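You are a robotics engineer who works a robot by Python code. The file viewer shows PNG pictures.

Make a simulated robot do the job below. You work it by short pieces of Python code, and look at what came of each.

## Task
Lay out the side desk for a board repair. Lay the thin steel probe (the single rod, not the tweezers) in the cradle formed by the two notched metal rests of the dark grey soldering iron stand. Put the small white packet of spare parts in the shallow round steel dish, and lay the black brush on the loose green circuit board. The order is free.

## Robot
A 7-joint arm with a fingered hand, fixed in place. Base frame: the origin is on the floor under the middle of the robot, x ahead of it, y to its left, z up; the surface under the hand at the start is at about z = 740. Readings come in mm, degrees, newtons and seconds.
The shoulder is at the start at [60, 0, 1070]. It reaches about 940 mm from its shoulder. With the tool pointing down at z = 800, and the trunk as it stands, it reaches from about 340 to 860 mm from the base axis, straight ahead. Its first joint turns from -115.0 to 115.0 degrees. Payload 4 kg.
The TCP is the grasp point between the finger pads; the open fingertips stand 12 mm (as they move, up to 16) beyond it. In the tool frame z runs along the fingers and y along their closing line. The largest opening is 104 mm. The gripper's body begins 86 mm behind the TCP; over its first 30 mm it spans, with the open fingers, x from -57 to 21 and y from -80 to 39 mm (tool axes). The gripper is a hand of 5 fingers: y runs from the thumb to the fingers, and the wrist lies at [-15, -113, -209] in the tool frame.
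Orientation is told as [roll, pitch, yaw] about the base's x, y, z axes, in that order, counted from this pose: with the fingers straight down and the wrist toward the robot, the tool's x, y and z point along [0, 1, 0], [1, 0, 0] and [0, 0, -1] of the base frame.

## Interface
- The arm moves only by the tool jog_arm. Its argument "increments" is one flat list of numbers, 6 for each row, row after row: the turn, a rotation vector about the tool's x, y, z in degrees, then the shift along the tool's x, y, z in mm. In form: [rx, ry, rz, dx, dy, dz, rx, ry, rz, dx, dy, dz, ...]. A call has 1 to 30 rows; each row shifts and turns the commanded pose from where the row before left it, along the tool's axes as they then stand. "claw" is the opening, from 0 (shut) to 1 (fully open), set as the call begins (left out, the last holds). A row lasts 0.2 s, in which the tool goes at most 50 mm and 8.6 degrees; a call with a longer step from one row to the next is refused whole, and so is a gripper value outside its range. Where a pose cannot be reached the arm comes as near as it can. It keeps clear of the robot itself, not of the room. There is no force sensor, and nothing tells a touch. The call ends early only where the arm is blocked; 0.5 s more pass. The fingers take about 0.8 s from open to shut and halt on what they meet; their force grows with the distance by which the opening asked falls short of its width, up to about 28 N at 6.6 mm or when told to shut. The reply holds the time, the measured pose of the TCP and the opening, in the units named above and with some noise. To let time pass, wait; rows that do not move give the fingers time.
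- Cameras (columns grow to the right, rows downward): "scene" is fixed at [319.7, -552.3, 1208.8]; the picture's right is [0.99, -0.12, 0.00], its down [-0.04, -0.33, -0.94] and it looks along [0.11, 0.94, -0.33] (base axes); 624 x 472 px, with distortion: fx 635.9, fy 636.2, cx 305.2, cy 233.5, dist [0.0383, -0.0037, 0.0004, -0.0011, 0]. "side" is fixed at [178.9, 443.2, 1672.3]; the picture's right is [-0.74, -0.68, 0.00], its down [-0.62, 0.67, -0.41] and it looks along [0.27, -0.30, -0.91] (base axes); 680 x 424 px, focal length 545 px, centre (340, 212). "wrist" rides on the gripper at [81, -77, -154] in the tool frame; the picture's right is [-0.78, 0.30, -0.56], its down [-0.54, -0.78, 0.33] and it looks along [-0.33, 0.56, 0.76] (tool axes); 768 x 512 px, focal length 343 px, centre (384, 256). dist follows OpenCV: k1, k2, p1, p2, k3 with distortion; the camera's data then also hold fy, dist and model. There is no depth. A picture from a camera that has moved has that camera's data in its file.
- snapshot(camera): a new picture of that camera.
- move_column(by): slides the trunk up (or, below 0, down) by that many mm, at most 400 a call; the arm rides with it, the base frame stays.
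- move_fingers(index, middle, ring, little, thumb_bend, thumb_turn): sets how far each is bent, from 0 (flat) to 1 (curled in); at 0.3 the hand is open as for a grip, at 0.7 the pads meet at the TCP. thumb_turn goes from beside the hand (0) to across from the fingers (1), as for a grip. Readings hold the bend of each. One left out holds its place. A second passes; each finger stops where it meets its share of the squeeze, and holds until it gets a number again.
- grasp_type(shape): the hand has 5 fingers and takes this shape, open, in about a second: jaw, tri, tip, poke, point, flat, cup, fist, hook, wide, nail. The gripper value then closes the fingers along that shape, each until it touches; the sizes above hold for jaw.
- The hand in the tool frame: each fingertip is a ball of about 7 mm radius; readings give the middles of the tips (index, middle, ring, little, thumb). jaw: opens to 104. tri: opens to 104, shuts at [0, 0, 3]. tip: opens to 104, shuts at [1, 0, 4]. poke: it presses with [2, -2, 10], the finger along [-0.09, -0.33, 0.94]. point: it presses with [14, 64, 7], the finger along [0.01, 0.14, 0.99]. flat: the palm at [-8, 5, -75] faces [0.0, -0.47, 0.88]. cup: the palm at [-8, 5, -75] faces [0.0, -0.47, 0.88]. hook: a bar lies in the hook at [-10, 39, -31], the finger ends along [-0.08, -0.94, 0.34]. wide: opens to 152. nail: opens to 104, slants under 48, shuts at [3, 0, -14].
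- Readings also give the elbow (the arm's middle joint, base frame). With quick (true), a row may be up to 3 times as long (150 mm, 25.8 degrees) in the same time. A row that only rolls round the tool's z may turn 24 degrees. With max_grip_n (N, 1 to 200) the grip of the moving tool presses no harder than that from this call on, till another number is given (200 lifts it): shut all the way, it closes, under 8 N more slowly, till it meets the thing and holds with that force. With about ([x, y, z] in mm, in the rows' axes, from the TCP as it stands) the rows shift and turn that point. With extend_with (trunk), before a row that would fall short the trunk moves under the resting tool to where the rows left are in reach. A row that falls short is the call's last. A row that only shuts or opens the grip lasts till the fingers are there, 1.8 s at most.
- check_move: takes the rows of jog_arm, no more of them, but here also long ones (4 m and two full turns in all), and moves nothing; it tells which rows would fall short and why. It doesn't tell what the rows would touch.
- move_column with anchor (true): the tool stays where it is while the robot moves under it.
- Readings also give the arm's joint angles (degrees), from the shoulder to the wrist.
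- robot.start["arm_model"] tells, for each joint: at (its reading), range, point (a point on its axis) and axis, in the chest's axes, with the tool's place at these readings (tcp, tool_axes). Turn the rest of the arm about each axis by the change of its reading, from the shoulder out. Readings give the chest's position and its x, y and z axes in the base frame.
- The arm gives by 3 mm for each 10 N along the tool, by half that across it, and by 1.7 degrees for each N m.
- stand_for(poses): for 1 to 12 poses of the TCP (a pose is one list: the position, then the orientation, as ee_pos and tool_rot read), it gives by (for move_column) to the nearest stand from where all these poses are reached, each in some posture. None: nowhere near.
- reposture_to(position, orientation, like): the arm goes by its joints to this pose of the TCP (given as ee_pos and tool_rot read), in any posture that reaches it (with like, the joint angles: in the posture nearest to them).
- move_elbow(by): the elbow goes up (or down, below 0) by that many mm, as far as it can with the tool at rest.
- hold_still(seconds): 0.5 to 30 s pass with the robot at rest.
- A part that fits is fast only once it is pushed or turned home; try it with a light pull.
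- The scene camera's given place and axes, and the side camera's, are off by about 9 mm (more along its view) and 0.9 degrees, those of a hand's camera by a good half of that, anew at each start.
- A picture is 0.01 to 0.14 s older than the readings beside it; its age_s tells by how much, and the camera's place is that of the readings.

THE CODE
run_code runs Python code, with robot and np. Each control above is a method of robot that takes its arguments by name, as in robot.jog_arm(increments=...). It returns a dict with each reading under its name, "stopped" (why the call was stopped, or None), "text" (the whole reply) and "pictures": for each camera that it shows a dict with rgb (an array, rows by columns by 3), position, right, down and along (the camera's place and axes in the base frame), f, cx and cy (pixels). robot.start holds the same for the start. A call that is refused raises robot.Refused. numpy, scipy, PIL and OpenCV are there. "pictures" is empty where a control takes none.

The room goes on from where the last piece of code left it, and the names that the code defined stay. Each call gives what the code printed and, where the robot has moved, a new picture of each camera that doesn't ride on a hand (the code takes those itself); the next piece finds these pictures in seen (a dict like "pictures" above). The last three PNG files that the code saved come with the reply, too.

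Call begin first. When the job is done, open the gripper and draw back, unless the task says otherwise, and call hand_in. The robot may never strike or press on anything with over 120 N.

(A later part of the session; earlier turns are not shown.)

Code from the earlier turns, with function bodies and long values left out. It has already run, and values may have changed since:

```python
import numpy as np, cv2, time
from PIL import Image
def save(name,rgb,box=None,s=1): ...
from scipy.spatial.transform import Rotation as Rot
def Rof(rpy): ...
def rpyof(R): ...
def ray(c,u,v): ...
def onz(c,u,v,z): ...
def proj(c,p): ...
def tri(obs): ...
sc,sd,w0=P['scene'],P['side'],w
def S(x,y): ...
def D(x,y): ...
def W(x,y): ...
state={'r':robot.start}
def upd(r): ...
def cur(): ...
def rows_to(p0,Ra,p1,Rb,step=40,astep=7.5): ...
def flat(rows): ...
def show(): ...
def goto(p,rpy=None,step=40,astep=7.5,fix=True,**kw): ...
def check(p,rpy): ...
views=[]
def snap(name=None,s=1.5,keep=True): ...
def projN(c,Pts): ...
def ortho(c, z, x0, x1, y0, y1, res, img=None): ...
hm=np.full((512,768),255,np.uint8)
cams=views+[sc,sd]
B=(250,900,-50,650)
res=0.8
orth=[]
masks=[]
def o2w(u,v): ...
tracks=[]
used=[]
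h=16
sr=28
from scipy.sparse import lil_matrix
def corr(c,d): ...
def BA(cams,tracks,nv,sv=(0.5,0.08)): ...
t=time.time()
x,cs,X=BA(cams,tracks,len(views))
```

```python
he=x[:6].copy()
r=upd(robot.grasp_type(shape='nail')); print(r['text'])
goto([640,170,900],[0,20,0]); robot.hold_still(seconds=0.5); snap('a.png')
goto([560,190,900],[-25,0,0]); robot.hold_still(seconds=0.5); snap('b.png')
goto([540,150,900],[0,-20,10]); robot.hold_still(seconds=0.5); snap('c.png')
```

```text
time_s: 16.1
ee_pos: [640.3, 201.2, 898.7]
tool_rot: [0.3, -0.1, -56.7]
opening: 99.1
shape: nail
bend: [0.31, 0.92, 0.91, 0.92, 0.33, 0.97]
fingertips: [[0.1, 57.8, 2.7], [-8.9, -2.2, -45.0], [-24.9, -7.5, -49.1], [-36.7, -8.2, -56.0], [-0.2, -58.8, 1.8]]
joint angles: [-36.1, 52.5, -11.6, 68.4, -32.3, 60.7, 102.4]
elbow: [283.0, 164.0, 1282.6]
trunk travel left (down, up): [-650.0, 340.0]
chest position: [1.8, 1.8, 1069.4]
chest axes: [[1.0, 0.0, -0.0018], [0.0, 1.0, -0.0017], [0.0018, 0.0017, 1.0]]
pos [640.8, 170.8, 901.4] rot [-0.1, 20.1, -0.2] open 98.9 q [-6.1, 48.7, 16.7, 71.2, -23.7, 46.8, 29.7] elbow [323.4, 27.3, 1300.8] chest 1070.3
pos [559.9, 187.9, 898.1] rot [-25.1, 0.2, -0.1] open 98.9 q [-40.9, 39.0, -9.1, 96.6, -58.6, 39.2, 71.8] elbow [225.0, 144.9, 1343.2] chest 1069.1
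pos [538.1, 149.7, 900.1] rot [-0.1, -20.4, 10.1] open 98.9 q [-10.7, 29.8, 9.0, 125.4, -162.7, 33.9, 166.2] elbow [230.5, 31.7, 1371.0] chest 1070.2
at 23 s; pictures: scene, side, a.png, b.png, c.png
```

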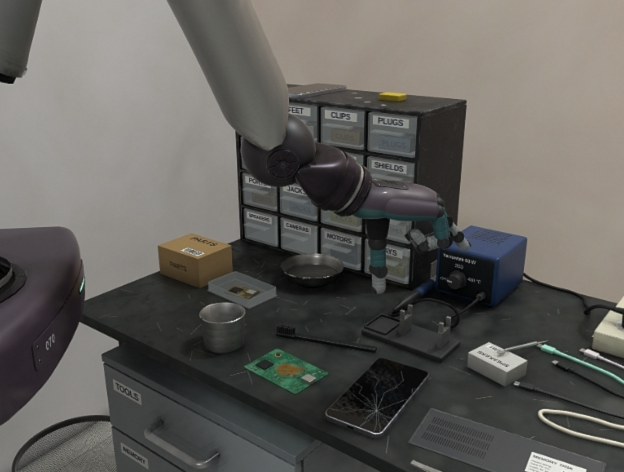

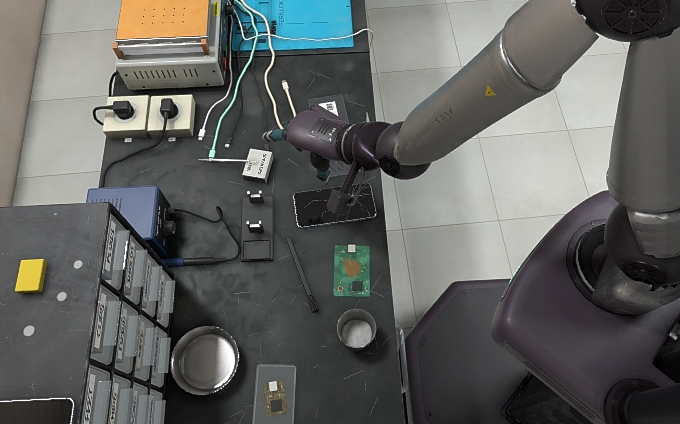

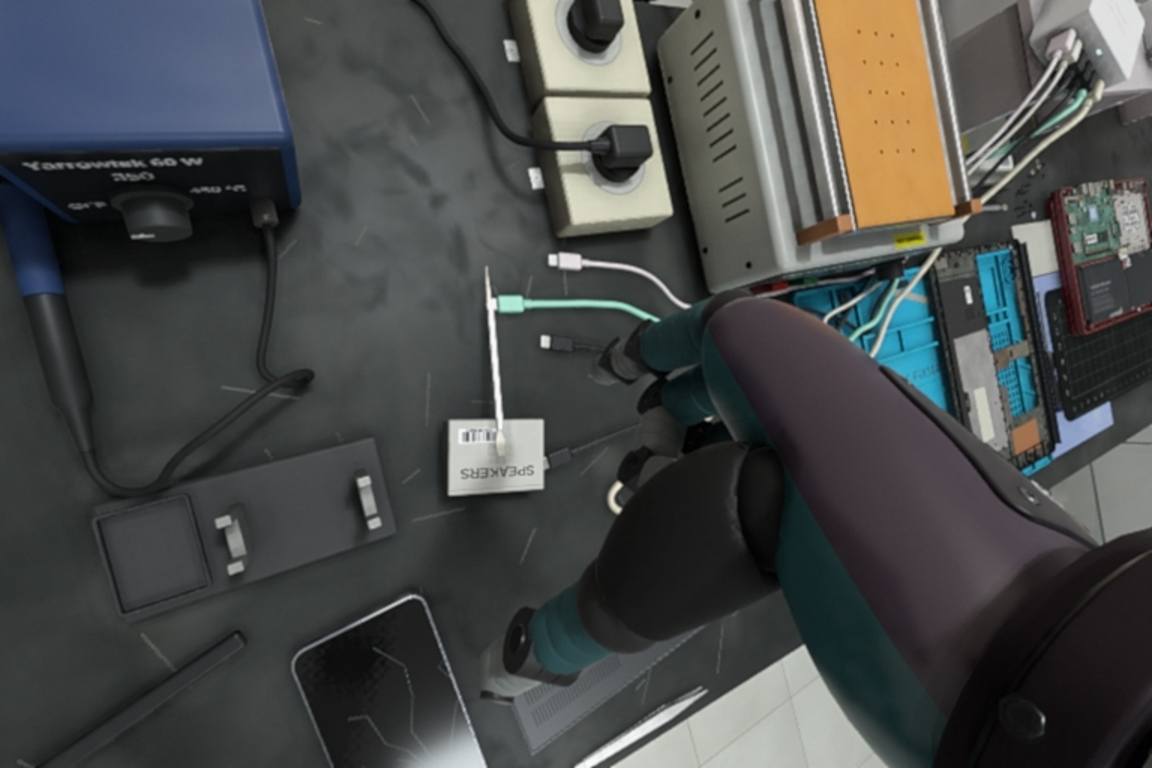

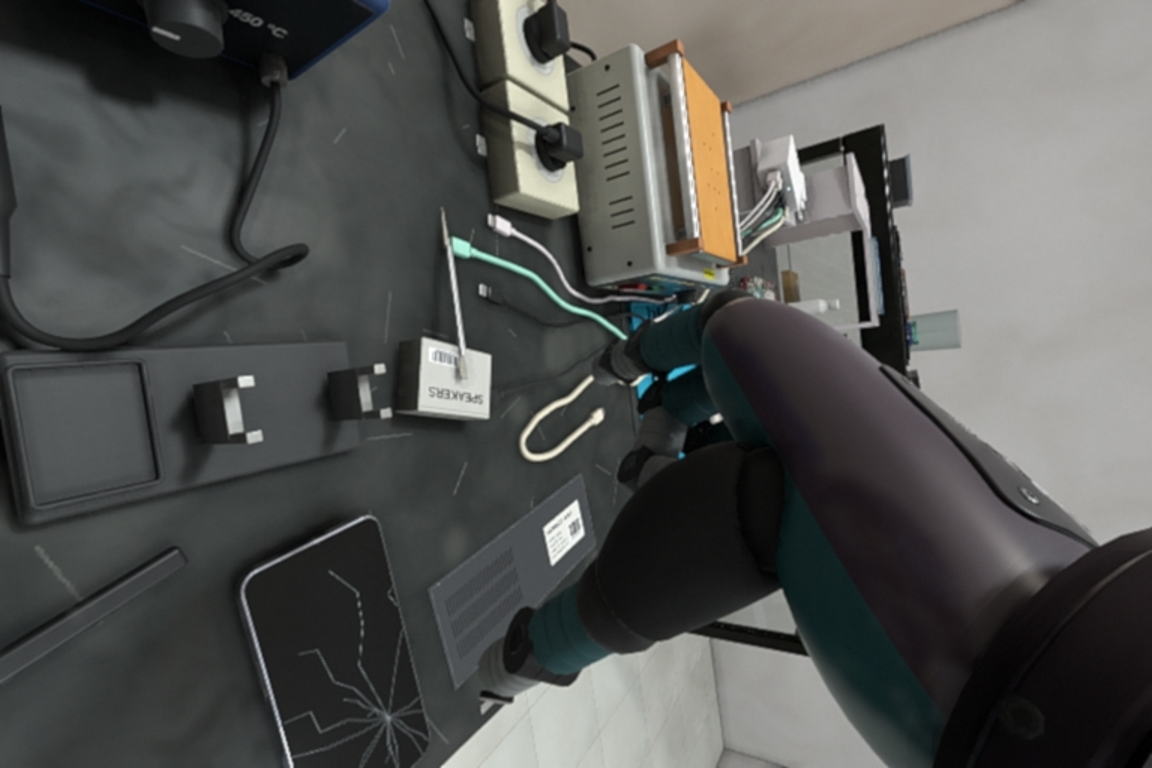

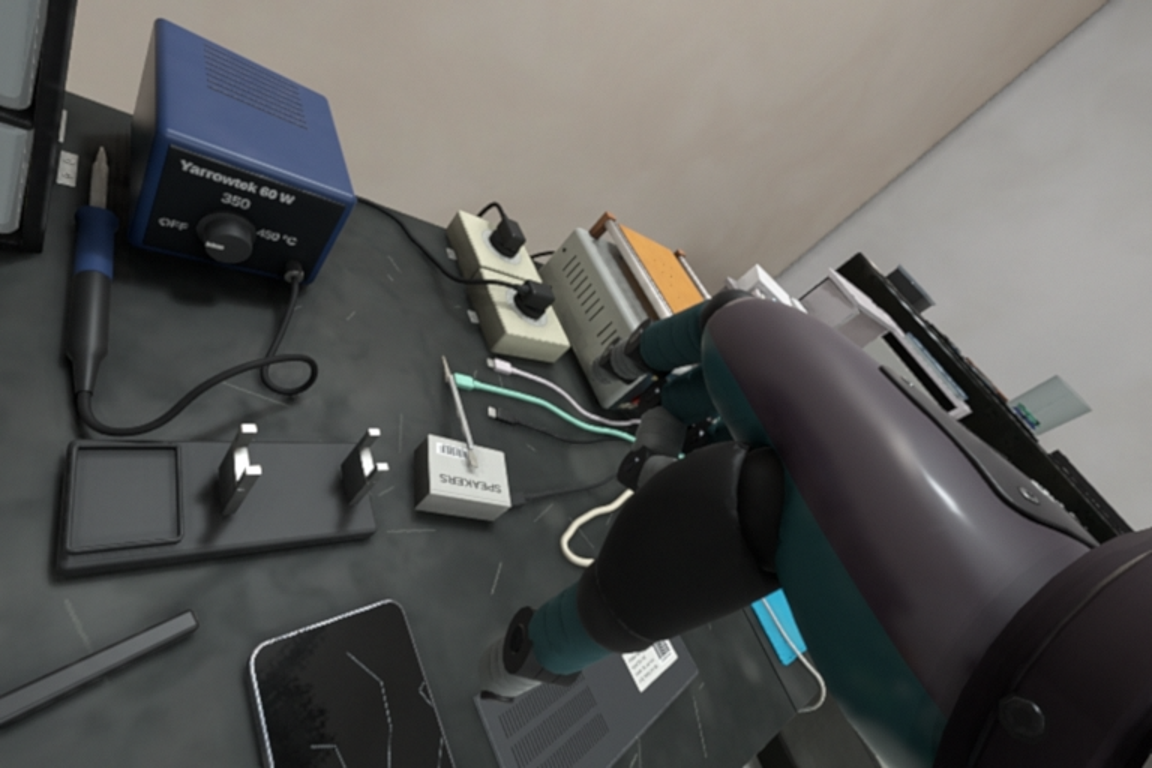

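```python
goto([560,190,900],[-25,0,0]); goto([600,170,900],[0,5,0])
def mk_tracks(cams,order,zs=(742,)):
    orth=[];masks=[]
    for c in cams:
        o=ortho(c,742,*B,res); 
        m=hm if c['rgb'].shape[1]==768 else np.full(c['rgb'].shape[:2],255,np.uint8)
        m=ortho(c,742,*B,res,img=m); m=cv2.erode(m,np.ones((25,25),np.uint8))
        g=cv2.cvtColor(o,cv2.COLOR_RGB2GRAY).astype(np.float32); g=np.log(g+20); g=cv2.GaussianBlur(g,(0,0),0.8)
        orth.append(g);masks.append(m)
    tracks=[];used=[];h=16;sr=16
    for i in order:
        pts=cv2.goodFeaturesToTrack(orth[i],500,0.001,14,mask=masks[i],blockSize=7)
        for (u,v) in pts[:,0]:
            u=int(u);v=int(v)
            if min(u,v)<h+sr+1 or u>orth[i].shape[1]-h-sr-2 or v>orth[i].shape[0]-h-sr-2: continue
            if any(abs(u-a)<14 and abs(v-b)<14 for a,b in used): continue
            T=orth[i][v-h:v+h+1,u-h:u+h+1]; tr=[(i,*proj(cams[i],o2w(u,v)))]
            for j in range(len(cams)):
                if j==i or masks[j][v,u]==0: continue
                Rm=cv2.matchTemplate(orth[j][v-h-sr:v+h+sr+1,u-h-sr:u+h+sr+1],T,cv2.TM_CCOEFF_NORMED)
                _,mx,_,(a,b)=cv2.minMaxLoc(Rm)
                if mx<0.8 or a in(0,2*sr) or b in(0,2*sr): continue
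                R2=Rm.copy(); R2[max(0,b-4):b+5,max(0,a-4):a+5]=-1
                if R2.max()>mx-0.06: continue
                da=0.5*(Rm[b,a-1]-Rm[b,a+1])/(Rm[b,a-1]-2*mx+Rm[b,a+1]); db=0.5*(Rm[b-1,a]-Rm[b+1,a])/(Rm[b-1,a]-2*mx+Rm[b+1,a])
                tr.append((j,*proj(cams[j],o2w(u+a-sr+da,v+b-sr+db))))
            if len(tr)>=4: tracks.append(tr); used.append((u,v))
    print(len(tracks),np.bincount([o[0] for t in tracks for o in t]))
    return tracks
cc=[corr(c,he) for c in views]+cs[-2:]
tracks=mk_tracks(cc,[2,7,1,3,5,4,6,8,9])
cams=views+[sc,sd]
x,cs,X=BA(cams,tracks,len(views),sv=(0.6,0.08))
print(np.histogram(X[:,2],bins=np.arange(735,752,.5))[0])
```

```text
pos [560.3, 191.2, 900.6] rot [-24.9, 0.1, -0.1] open 98.9 q [-36.5, 38.5, -3.1, 96.2, -62.1, 41.9, 73.3] elbow [234.9, 131.0, 1343.0] chest 1069.1
pos [601.3, 168.6, 898.7] rot [0.0, 5.1, -0.1] open 98.9 q [-11.0, 37.0, 10.6, 95.0, -43.1, 23.0, 54.2] elbow [266.1, 40.8, 1350.8] chest 1069.1
226 [167 140 136  92  52  92  55  75  97  90  44 146]
it 43 cost 1373.3388485328694 n 1186 med res 0.23149732031088394
[[ 2.03 -1.    1.89  0.22  0.5  -0.09]
 [ 0.01 -0.33 -0.77 -0.    0.02  0.01]
 [ 0.2  -0.33 -0.1   0.01 -0.01  0.07]
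 [-0.17 -0.27 -0.48 -0.04 -0.05  0.03]
 [ 0.53 -0.42 -0.59  0.02  0.06 -0.05]
 [-0.08  0.12  0.87  0.07 -0.06 -0.05]
 [ 0.56  0.51 -0.69 -0.04  0.02 -0.03]
 [ 0.11  0.44  0.83 -0.04 -0.    0.  ]
 [-0.29 -0.33 -0.02 -0.01 -0.02 -0.05]
 [-0.71  0.38  0.37  0.05  0.03 -0.  ]
 [-0.13  0.21  0.62 -0.01  0.01  0.06]
 [-1.79  2.62 13.7  -0.59 -0.18  0.48]
 [ 9.42 -2.73 -0.93  0.87 -0.14  0.44]]
sd [0.77 0.7  0.94 0.09 0.08 0.1 ]
[ 0  0  0  0  0  0  0  1  1  2 14 13 16  9  8 16 12  3  5  9  3  4  4  4  5  7  6 13  7  4  3  1  0]
at 26 s; pictures: scene, side
```

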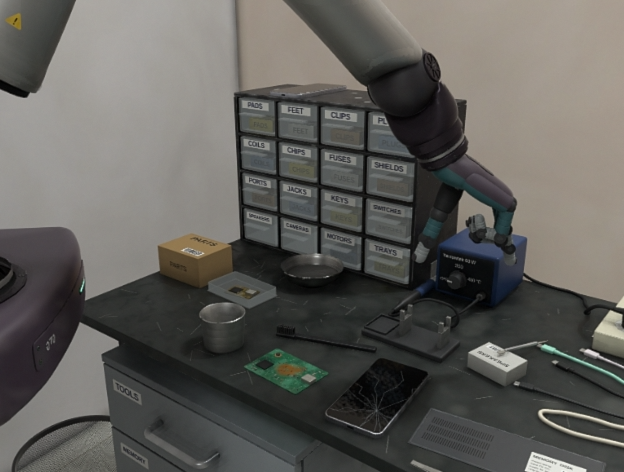

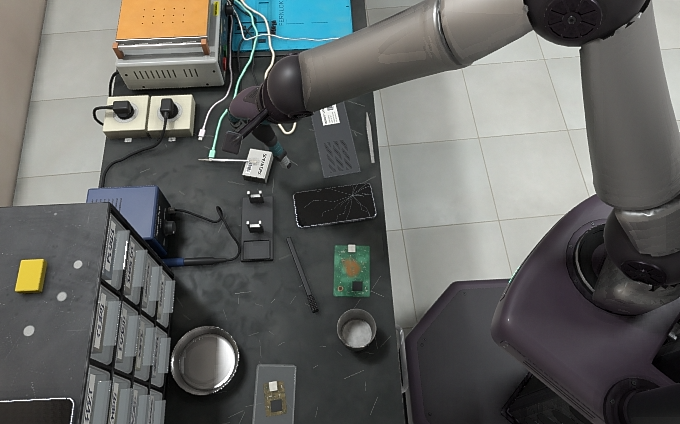

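```python
he=x[:6].copy(); dsc=x[-12:-6].copy(); dsd=x[-6:].copy(); CS=cs
def T(name,*a):
    p,r=tri([(CS[i],u/1.5-0.17,v/1.5-0.17) for i,u,v in a]); print(name,p,np.abs(np.array(r)).max()); return p
ptip=T('probe tip',(1,418,257),(5,500,365),(6,295,384),(7,486,266),(8,442,207),(9,443,355))
pbutt=T('probe butt',(1,444,394),(5,448,515),(6,492,479),(7,502,455),(9,474,470))
pk=[T('pk1',(1,393,364),(5,413,461),(7,448,420),(8,421,337),(9,428,434)),
T('pk2',(1,479,370),(5,499,506),(6,479,423),(7,543,419),(8,492,355),(9,504,449)),
T('pk3',(1,484,428),(5,472,574),(6,534,459),(7,544,489),(8,490,419),(9,511,506)),
T('pk4',(1,398,429),(5,376,533),(6,497,543),(7,448,495),(8,417,409),(9,430,492))]
ra=[T('restA far',(1,192,410),(5,162,418),(7,223,521),(8,246,381),(9,249,428)),
T('restA near',(1,201,453),(5,136,468),(7,235,568),(8,254,436),(9,253,470)),
T('restB far',(1,324,388),(5,314,455),(7,362,478),(8,379,369),(9,374,432)),
T('restB near',(1,333,426),(7,375,523),(8,385,413),(9,382,466))]
def crop(i,p,half=40,s=6):
    c=CS[i] if isinstance(i,int) else i; u,v=proj(c,p); u=int(round(u));v=int(round(v))
    return np.array(Image.fromarray(c['rgb']).crop((u-half,v-half,u+half,v+half)).resize((2*half*s,2*half*s),Image.BICUBIC))
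save('a.png',np.vstack([np.hstack([crop(i,pbutt,25,8) for i in ii]) for ii in([1,5,6],[7,8,9])]))
save('b.png',np.vstack([np.hstack([crop(i,(ptip+pbutt)/2,75,3) for i in ii]) for ii in([1,5,6],[7,8,9])]))
save('c.png',np.vstack([np.hstack([crop(i,np.mean(ra,0),75,3) for i in ii]) for ii in([1,5,3],[7,8,9])]))
```

```text
probe tip [753.  220.7 743. ] 0.6
probe butt [650.6 154.3 766.5] 1.5
pk1 [652.7 192.3 762.3] 0.8
pk2 [683.6 141.5 764.7] 1.2
pk3 [646.2 118.4 764. ] 1.1
pk4 [615.4 169.3 762.3] 1.1
restA far [560.6 259.9 790.5] 0.6
restA near [545.  244.7 790.6] 0.7
restB far [603.4 217.7 789.5] 1.4
restB near [587.4 202.4 790.5] 1.2
at 26 s; pictures: a.png, b.png, c.png
```

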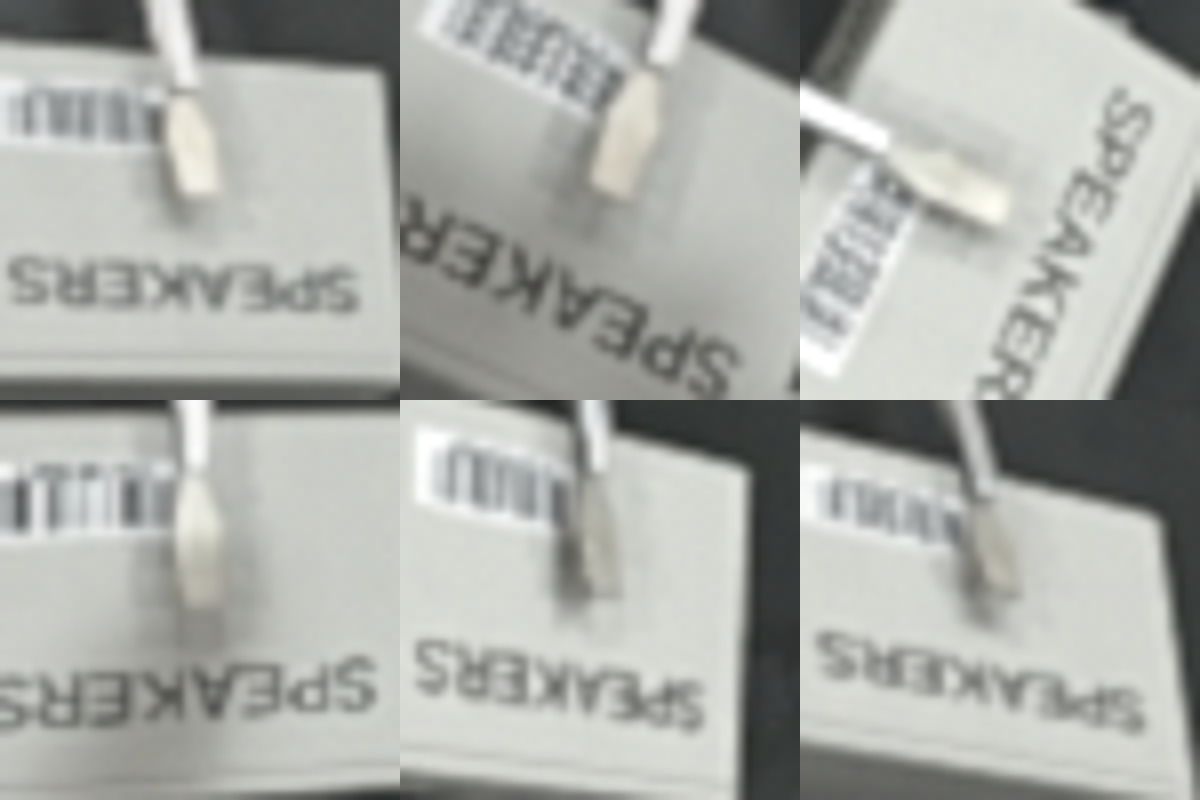

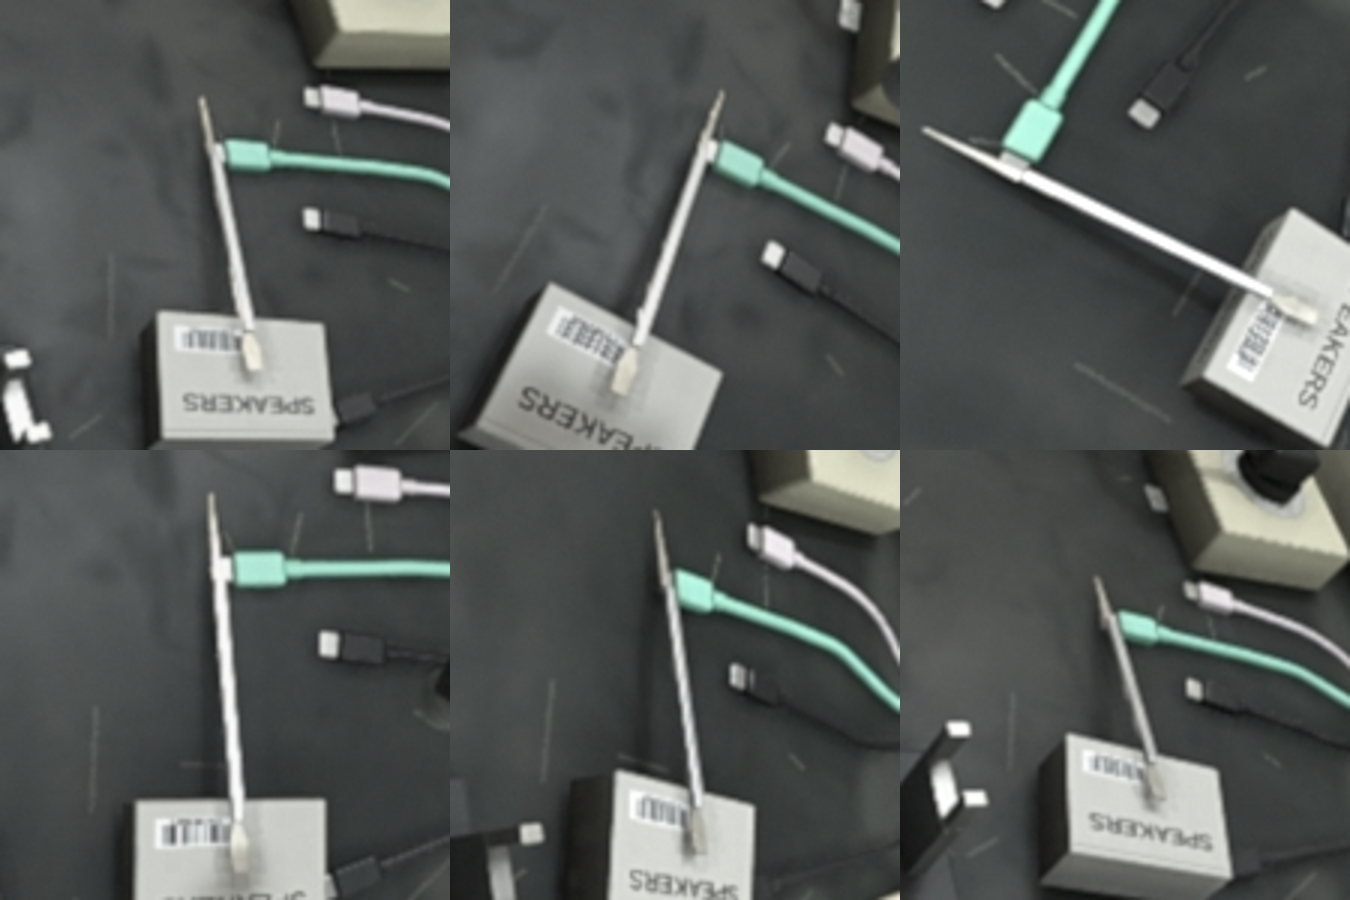

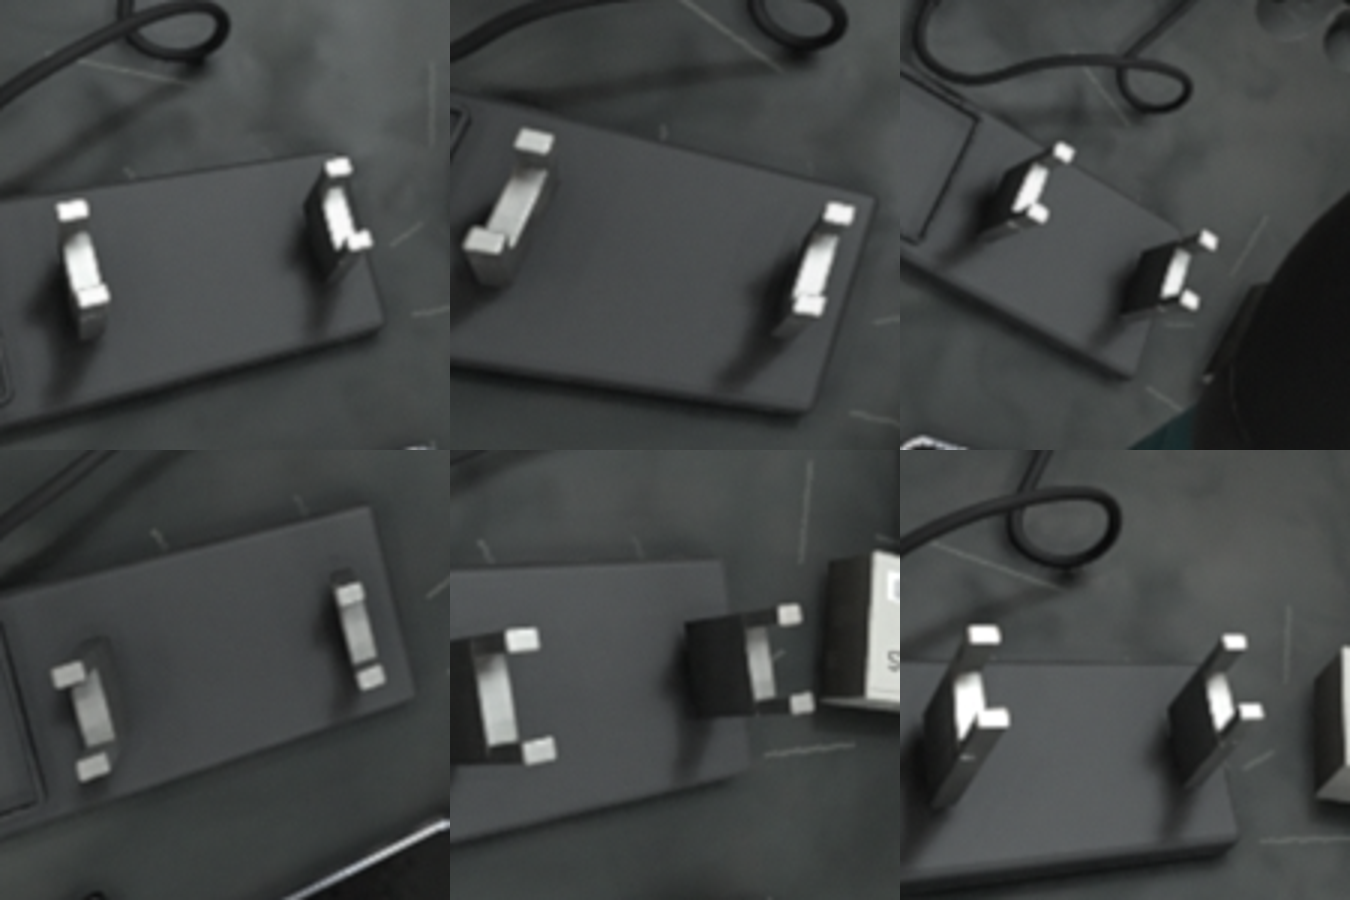

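```python
def fix(c):
    return corr(c,he)
def wsnap(name=None,s=1.5):
    c=snap(name,s,keep=False); return fix(c)
def ssnap(cam):
    c=robot.snapshot(camera=cam)['pictures'][cam]; return corr(c,dsc if cam=='scene' else dsd)
def claw(v,n=1,**kw):
    r=upd(robot.jog_arm(increments=[0.]*6*n,claw=v,**kw)); print('claw',v,'open',r['opening'],'tips',r['fingertips'],'bend',r['bend']); return r
goto([480,-30,1000],[0,0,0])
ims=[];ims2=[]
for sh in ['tri','tip','nail']:
    upd(robot.grasp_type(shape=sh)); print(sh)
    row=[];row2=[]
    for v in [0.3,0.05]:
        claw(v); c=wsnap(); p,R=cur(); row.append(crop(c,p+R@[0,0,-10],70,3)); row2.append(crop(ssnap('scene'),p+R@[0,0,-20],70,3))
    ims.append(np.vstack(row)); ims2.append(np.vstack(row2))
save('a.png',np.hstack(ims)); save('b.png',np.hstack(ims2))
```

```text
pos [479.8, -30.4, 998.7] rot [-0.1, -0.2, 0.4] open 98.9 q [49.5, 6.4, 43.3, 122.3, 1.8, 16.0, -9.9] elbow [84.7, -31.7, 1418.7] chest 1069.4
tri
claw 0.3 open 30.3 tips [[8.1, 21.8, 4.3], [-8.5, 22.9, 3.9], [-25.7, -7.1, -54.7], [-36.9, -8.5, -61.9], [-0.1, -23.2, 3.2]] bend [0.59, 0.58, 0.95, 0.96, 0.58, 1.0]
claw 0.05 open 5.5 tips [[8.4, 8.9, 3.2], [-9.7, 8.2, 3.2], [-25.3, -6.9, -55.3], [-35.4, -7.7, -62.0], [-0.5, -8.8, 2.9]] bend [0.69, 0.69, 0.95, 0.96, 0.69, 1.0]
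tip
claw 0.3 open 32.3 tips [[0.6, 22.0, 4.5], [-9.2, -4.0, -47.2], [-24.2, -6.4, -55.1], [-37.0, -8.5, -61.3], [0.1, -22.9, 2.3]] bend [0.58, 0.93, 0.95, 0.96, 0.57, 1.0]
claw 0.05 open 4.4 tips [[0.9, 8.8, 4.3], [-9.2, -4.0, -47.2], [-24.2, -6.4, -55.1], [-36.1, -7.7, -62.1], [-0.1, -10.8, 3.4]] bend [0.67, 0.93, 0.95, 0.96, 0.69, 1.0]
nail
claw 0.3 open 30.9 tips [[1.3, 23.0, -13.5], [-9.2, -4.0, -47.2], [-24.2, -6.4, -55.1], [-36.1, -7.7, -62.1], [2.3, -22.9, -16.2]] bend [0.7, 0.93, 0.95, 0.96, 0.5, 1.0]
claw 0.05 open 5.9 tips [[2.5, 10.1, -14.2], [-9.2, -4.0, -47.2], [-24.8, -7.0, -55.8], [-36.2, -8.0, -61.2], [3.1, -10.4, -16.1]] bend [0.75, 0.93, 0.95, 0.96, 0.5, 1.0]
at 41 s; pictures: scene, side, a.png, b.png
```

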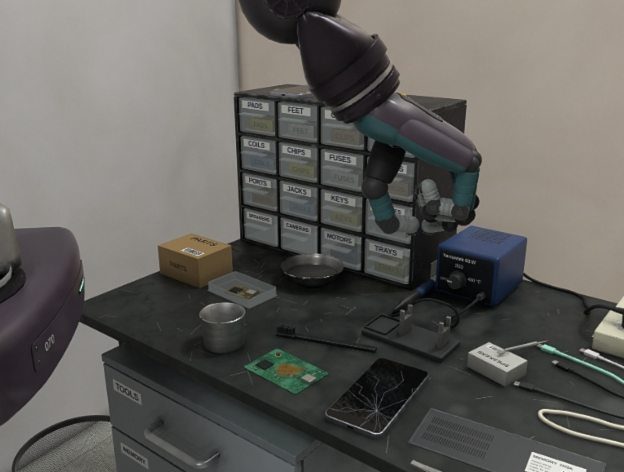

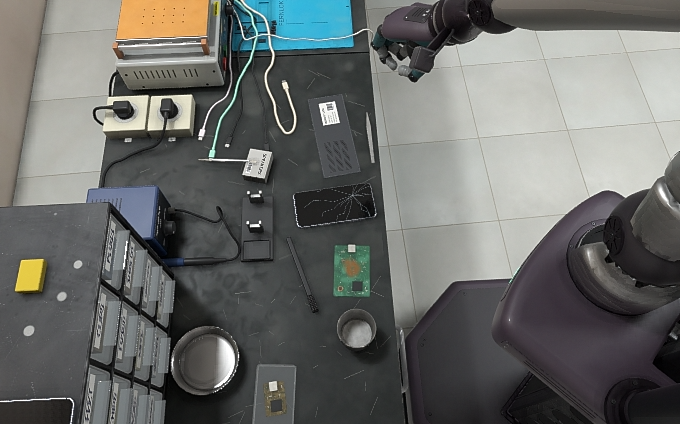

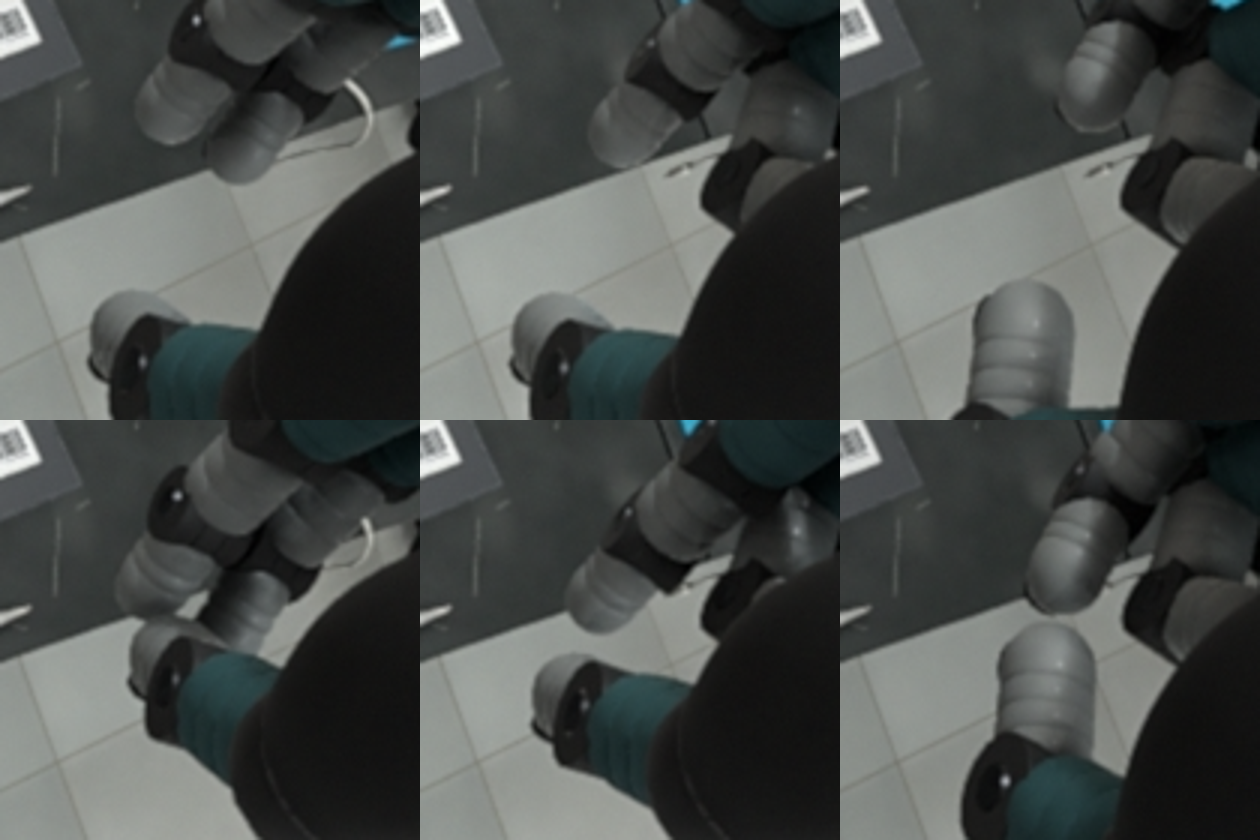

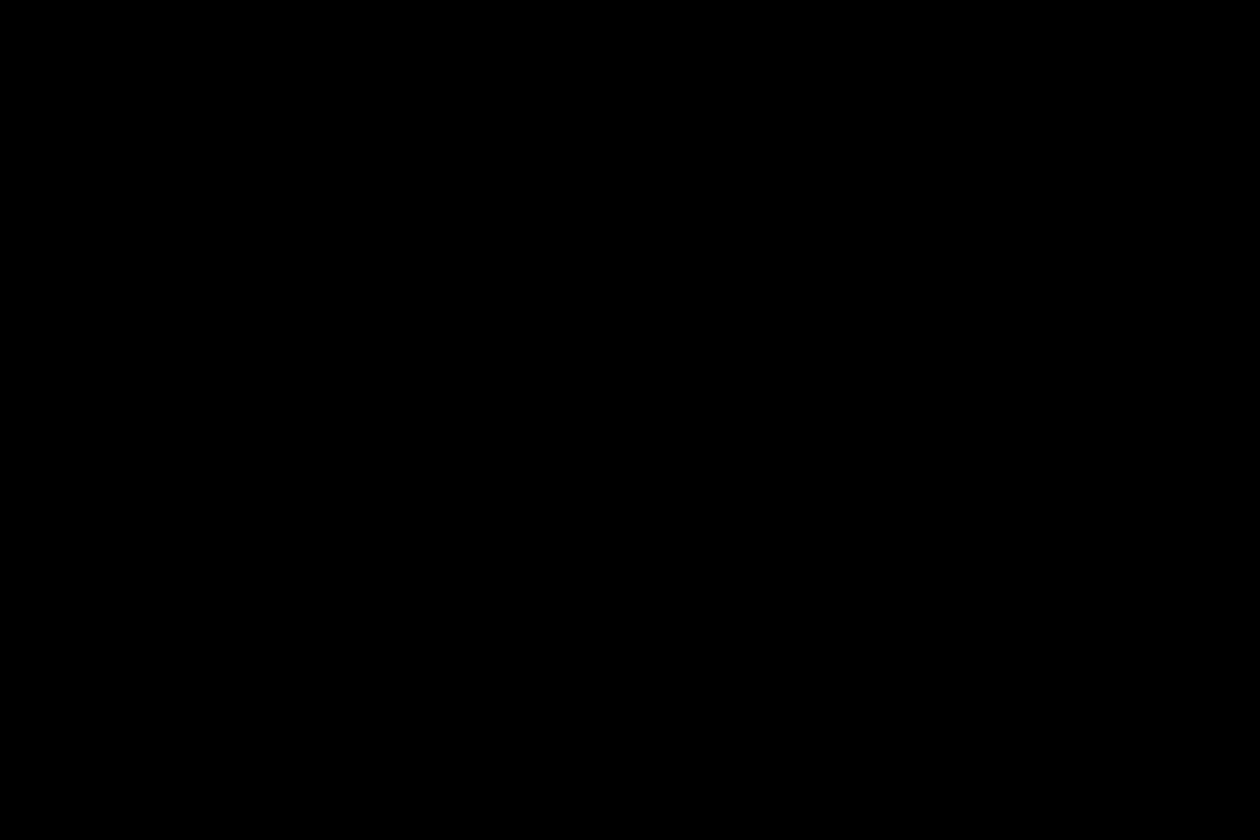

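```python
dsc=x[66:72].copy(); dsd=x[72:78].copy(); print(dsc,dsd)
goto([420,-150,1050],[0,0,-10])
ims2=[]
for sh in ['tri','tip','nail']:
    upd(robot.grasp_type(shape=sh)); print(sh)
    row2=[]
    for v in [0.25,0.04]:
        claw(v); p,R=cur(); c=ssnap('scene'); im=crop(c,p+R@[0,0,-20],70,3).copy()
        u0,v0=np.round(proj(c,p+R@[0,0,-20]))
        for t in [state['r']['fingertips'][0],state['r']['fingertips'][4],[0,0,0]]:
            u,v=proj(c,p+R@np.array(t,float)); cv2.circle(im,(int((u-u0+70.5)*3),int((v-v0+70.5)*3)),2,(255,0,0),-1)
        row2.append(im)
    ims2.append(np.vstack(row2))
save('b.png',np.hstack(ims2))
```

```text
[-1.79  2.62 13.7  -0.59 -0.18  0.48] [ 9.42 -2.73 -0.93  0.87 -0.14  0.44]
pos [420.2, -148.5, 1051.9] rot [0.0, -0.1, -10.0] open 5.9 q [66.2, -5.8, 33.8, 121.5, 31.7, 31.9, -44.2] elbow [46.0, 30.9, 1418.7] chest 1069.4
tri
claw 0.25 open 24.5 tips [[9.5, 18.5, 3.4], [-9.6, 19.3, 2.9], [-25.1, -6.6, -56.3], [-37.2, -8.5, -61.5], [0.4, -19.6, 2.3]] bend [0.61, 0.6, 0.95, 0.96, 0.62, 1.0]
claw 0.04 open 3.4 tips [[9.0, 8.7, 3.5], [-7.3, 9.2, 3.7], [-25.4, -6.1, -56.7], [-36.4, -8.3, -64.2], [0.0, -8.2, 2.9]] bend [0.69, 0.69, 0.96, 0.97, 0.69, 1.0]
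tip
claw 0.25 open 23.9 tips [[0.3, 18.9, 3.5], [-9.1, -3.4, -47.3], [-24.6, -6.9, -54.8], [-36.6, -8.9, -62.5], [0.4, -20.2, 3.1]] bend [0.6, 0.93, 0.95, 0.96, 0.61, 1.0]
claw 0.04 open 5.9 tips [[1.4, 8.6, 3.6], [-9.1, -3.4, -47.3], [-24.6, -6.9, -54.8], [-36.6, -8.4, -60.7], [0.0, -8.8, 1.7]] bend [0.69, 0.93, 0.95, 0.96, 0.68, 1.0]
nail
claw 0.25 open 26.3 tips [[1.8, 20.0, -14.1], [-8.4, -3.5, -47.6], [-24.6, -6.9, -54.8], [-36.6, -8.4, -60.7], [1.3, -20.6, -15.2]] bend [0.71, 0.93, 0.95, 0.96, 0.5, 1.0]
claw 0.04 open 3.3 tips [[3.2, 9.1, -12.7], [-8.2, -4.2, -47.3], [-24.6, -6.9, -54.8], [-36.3, -8.4, -61.7], [2.6, -9.9, -14.3]] bend [0.75, 0.93, 0.95, 0.96, 0.5, 1.0]
at 56 s; pictures: scene, side, b.png
```

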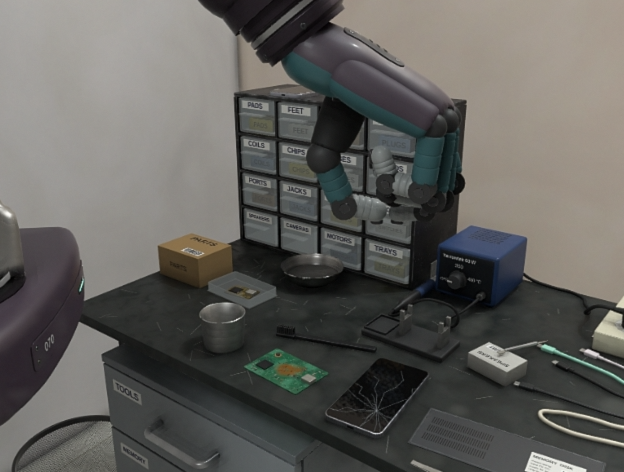

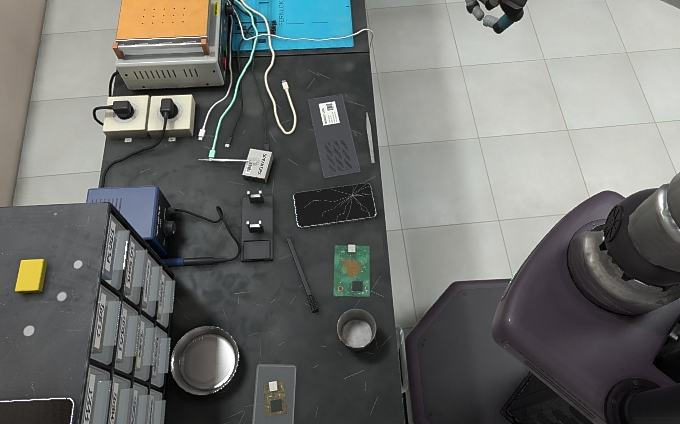

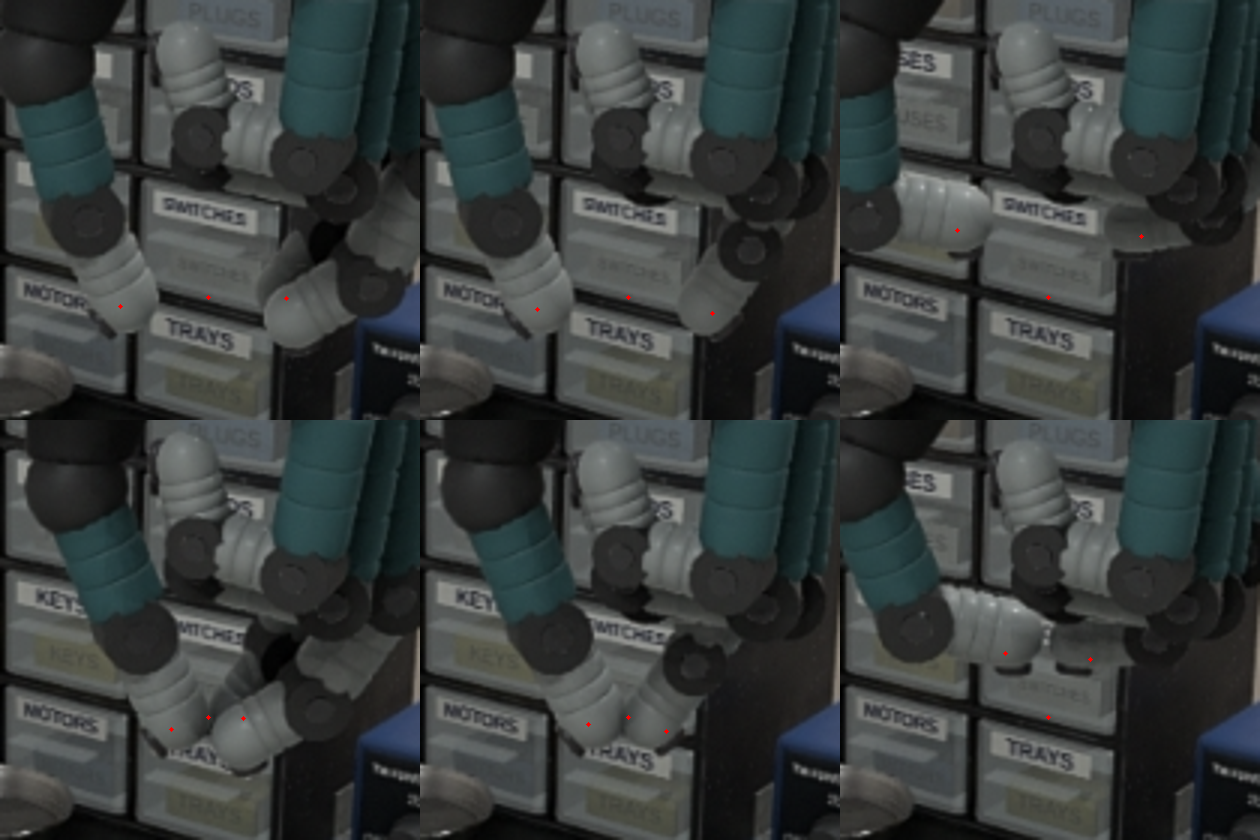

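```python
T('station top FR',(1,270,102),(2,475,87),(5,419,177),(7,291,140),(9,357,199))
T('station top FL',(2,330,62),(5,212,78),(9,163,137))
T('black plug tip',(1,470,318),(5,521,444),(6,402,381),(7,541,342),(8,479,290))
T('green plug',(1,440,287),(5,508,402),(6,349,386),(7,510,304),(8,461,248))
T('notchA floor',(7,234,540),(8,233,411),(5,151,455))
T('notchB floor',(7,366,501),(8,366,392),(5,304,481))
T('brush butt top',(1,188,565),(2,428,436),(3,420,551),(7,240,636),(8,181,553),(9,195,618))
T('brush neck',(2,247,548),(3,192,528),(4,422,577))
T('brush head end',(2,182,591),(3,110,519),(4,368,574))
T('board c1',(2,263,633),(3,125,612),(4,385,650))
T('board c2',(2,439,572),(3,309,694),(4,515,715))
T('board hole',(2,296,646),(3,131,651),(4,392,681),(0,76,718))
T('cab corner bottom',(2,252,167),(3,473,277),(4,590,336),(5,118,171))
def grid(im,x0,x1,y0,y1,res,st=50):
    im=im.copy()
    for X_ in np.arange(np.ceil(x0/st)*st,x1,st):
        v=int(round((x1-X_)/res)); im[v:v+1,::4]=(255,255,0); cv2.putText(im,str(int(X_)),(2,v-2),0,0.4,(255,255,0))
    for Y_ in np.arange(np.ceil(y0/st)*st,y1,st):
        u=int(round((y1-Y_)/res)); im[::4,u:u+1]=(255,255,0); cv2.putText(im,str(int(Y_)),(u+2,12),0,0.4,(255,255,0))
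    return im
def bright(im,g=0.6): return (255*(im/255.)**g).astype(np.uint8)
bx=(300,560,130,400)
save('a.png',grid(bright(ortho(CS[2],745,*bx,0.3)),*bx,0.3))
bx=(300,640,380,680)
save('b.png',grid(bright(ortho(CS[4],760,*bx,0.4)),*bx,0.4))
bx=(520,800,80,330)
save('c.png',grid(bright(ortho(CS[7],750,*bx,0.3)),*bx,0.3))
```

```text
station top FR [714.1 324.5 828. ] 2.8
station top FL [643.2 393.2 824.4] 0.7
black plug tip [731.9 163.1 743.8] 1.0
green plug [740.5 194.5 745.2] 0.9
notchA floor [552.2 251.5 775.9] 1.5
notchB floor [595.  210.  779.1] 1.5
brush butt top [503.4 222.1 745.2] 0.9
brush neck [398.8 275.1 746.5] 1.1
brush head end [370.3 288.9 747.4] 1.8
board c1 [367.9 246.1 745.9] 1.5
board c2 [429.  176.4 747.3] 0.7
board hole [367.6 228.7 743.9] 0.7
cab corner bottom [608.4 412.  739.2] 1.8
at 56 s; pictures: a.png, b.png, c.png
```

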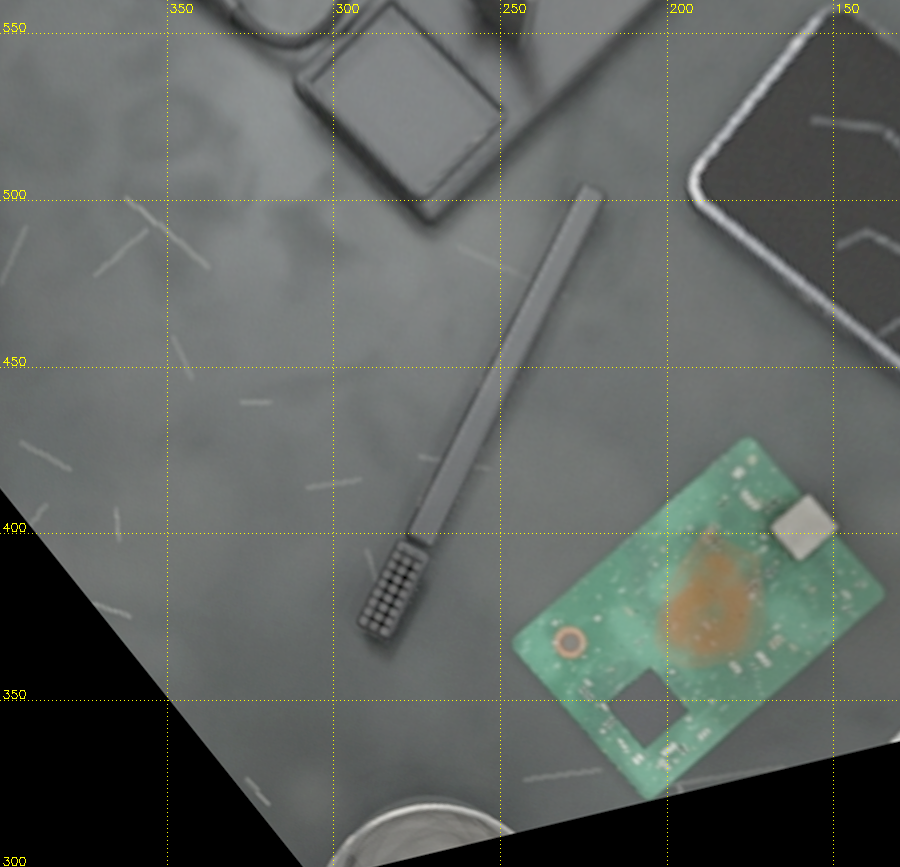

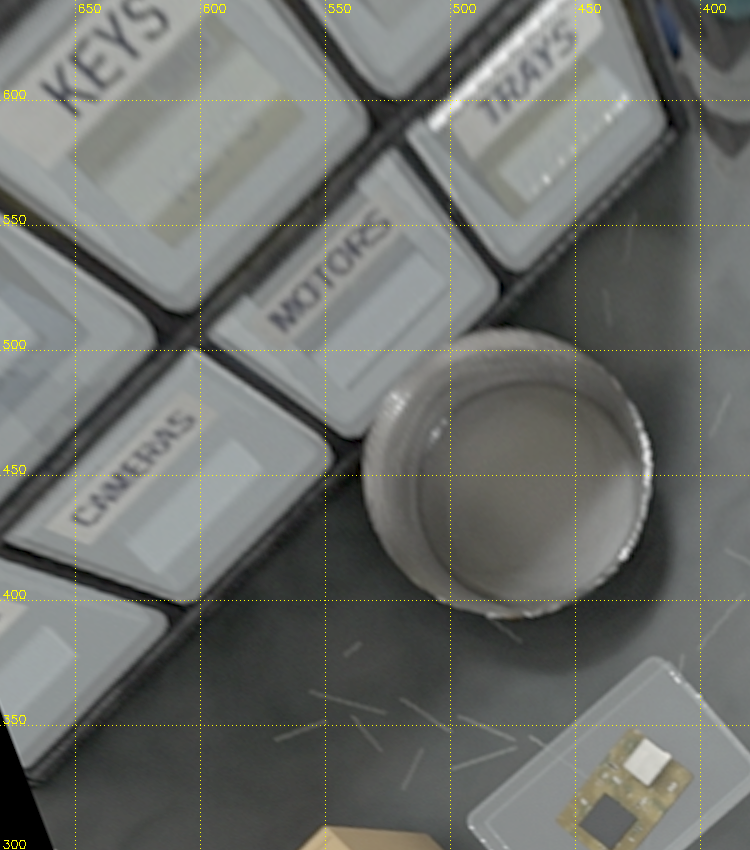

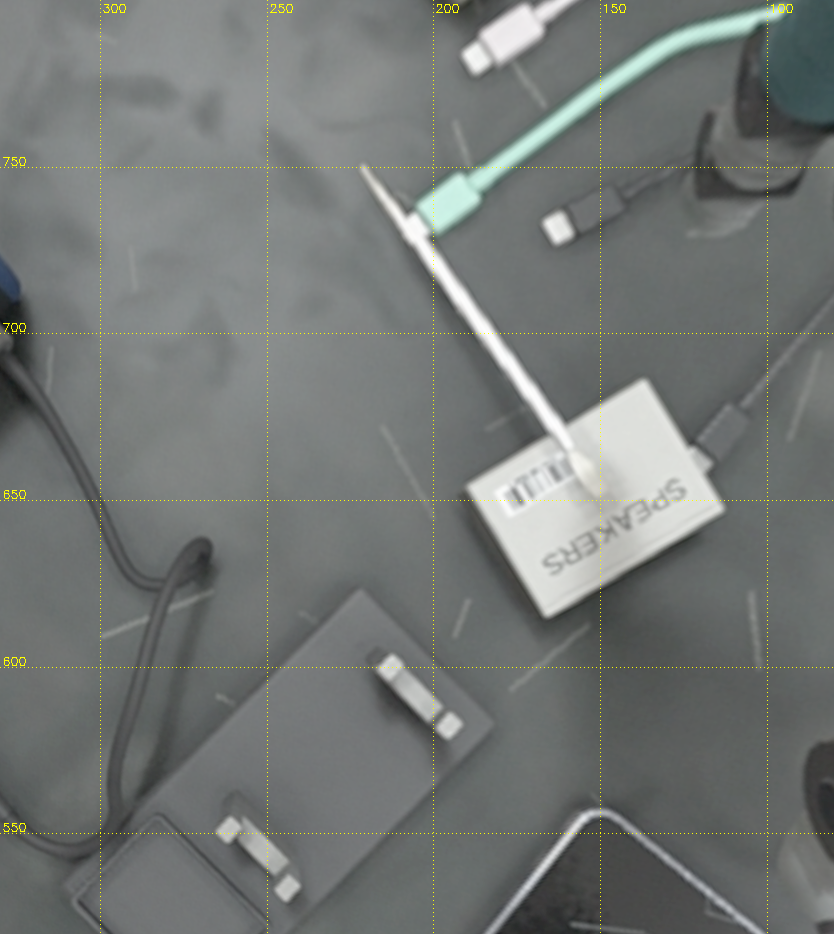

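```python
upd(robot.grasp_type(shape='tri')); claw(0.25)
u=(ptip-pbutt)/np.linalg.norm(ptip-pbutt); yv=np.cross(u,[0,0,1.]); yv/=np.linalg.norm(yv); Rg=np.stack([u,yv,np.cross(u,yv)],1)
rg=rpyof(Rg); print(rg,Rg)
pg=pbutt+u*59
goto([600,130,920],[0,0,-10])
check(pg-Rg[:,2]*3,rg)
goto([670,180,900],[0,0,-50])
goto(pg-Rg[:,2]*55,rg,step=25); robot.hold_still(seconds=0.5)
def overlay(c,pts=(),lines=(),ctr=None,half=100,s=4,g=0.8):
    u0,v0=np.round(proj(c,ctr)); im=bright(crop(c,ctr,half,s),g).copy()
    f=lambda p:tuple(int(round(a)) for a in (proj(c,p)-[u0,v0]+half+0.5)*s-0.5)
    for a,b in lines: cv2.line(im,f(a),f(b),(0,255,255),1)
    for p in pts: cv2.circle(im,f(p),3,(255,0,0),-1)
    return im
def tips(idx=(0,1,4)):
    p,R=cur(); return [p+R@np.array(state['r']['fingertips'][i]) for i in idx]
c=wsnap(); h1=c
save('a.png',overlay(c,tips()+[ptip,pbutt,pg],[],pg,140,3))
```

```text
claw 0.25 open 24.5 tips [[8.2, 20.0, 4.5], [-9.0, 20.2, 4.0], [-24.6, -6.9, -54.8], [-36.3, -8.4, -61.7], [0.2, -21.1, 3.4]] bend [0.6, 0.61, 0.95, 0.96, 0.61, 1.0]
[-10.9    0.   -57.04] [[ 0.82  0.54 -0.16]
 [ 0.53 -0.84 -0.1 ]
 [-0.19  0.   -0.98]]
pos [598.4, 128.3, 921.8] rot [0.0, 0.0, -10.1] open 25.0 q [0.3, 33.7, 23.1, 100.5, -68.7, 29.7, 82.3] elbow [254.7, -1.5, 1361.9] chest 1069.8
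[699.69 186.13 758.29] [-10.9    0.   -57.04] every row is in reach
fingertips at the last pose, as now bent (base frame): [[719.0, 176.0, 752.0], [705.0, 167.0, 756.0], [686.0, 187.0, 817.0], [678.0, 183.0, 825.0], [690.0, 206.0, 755.0]]
pos [672.7, 183.5, 899.3] rot [0.0, 0.0, -49.8] open 25.0 q [-16.4, 54.2, 17.9, 66.1, -57.8, 64.8, 104.0] elbow [331.8, 82.3, 1272.9] chest 1070.2
pos [709.1, 188.6, 808.1] rot [-10.8, 0.2, -57.2] open 25.0 q [-22.2, 79.6, 15.2, 30.6, -53.6, 81.8, 93.1] elbow [374.7, 126.8, 1134.5] chest 1068.8
at 65 s; pictures: scene, side, a.png
```

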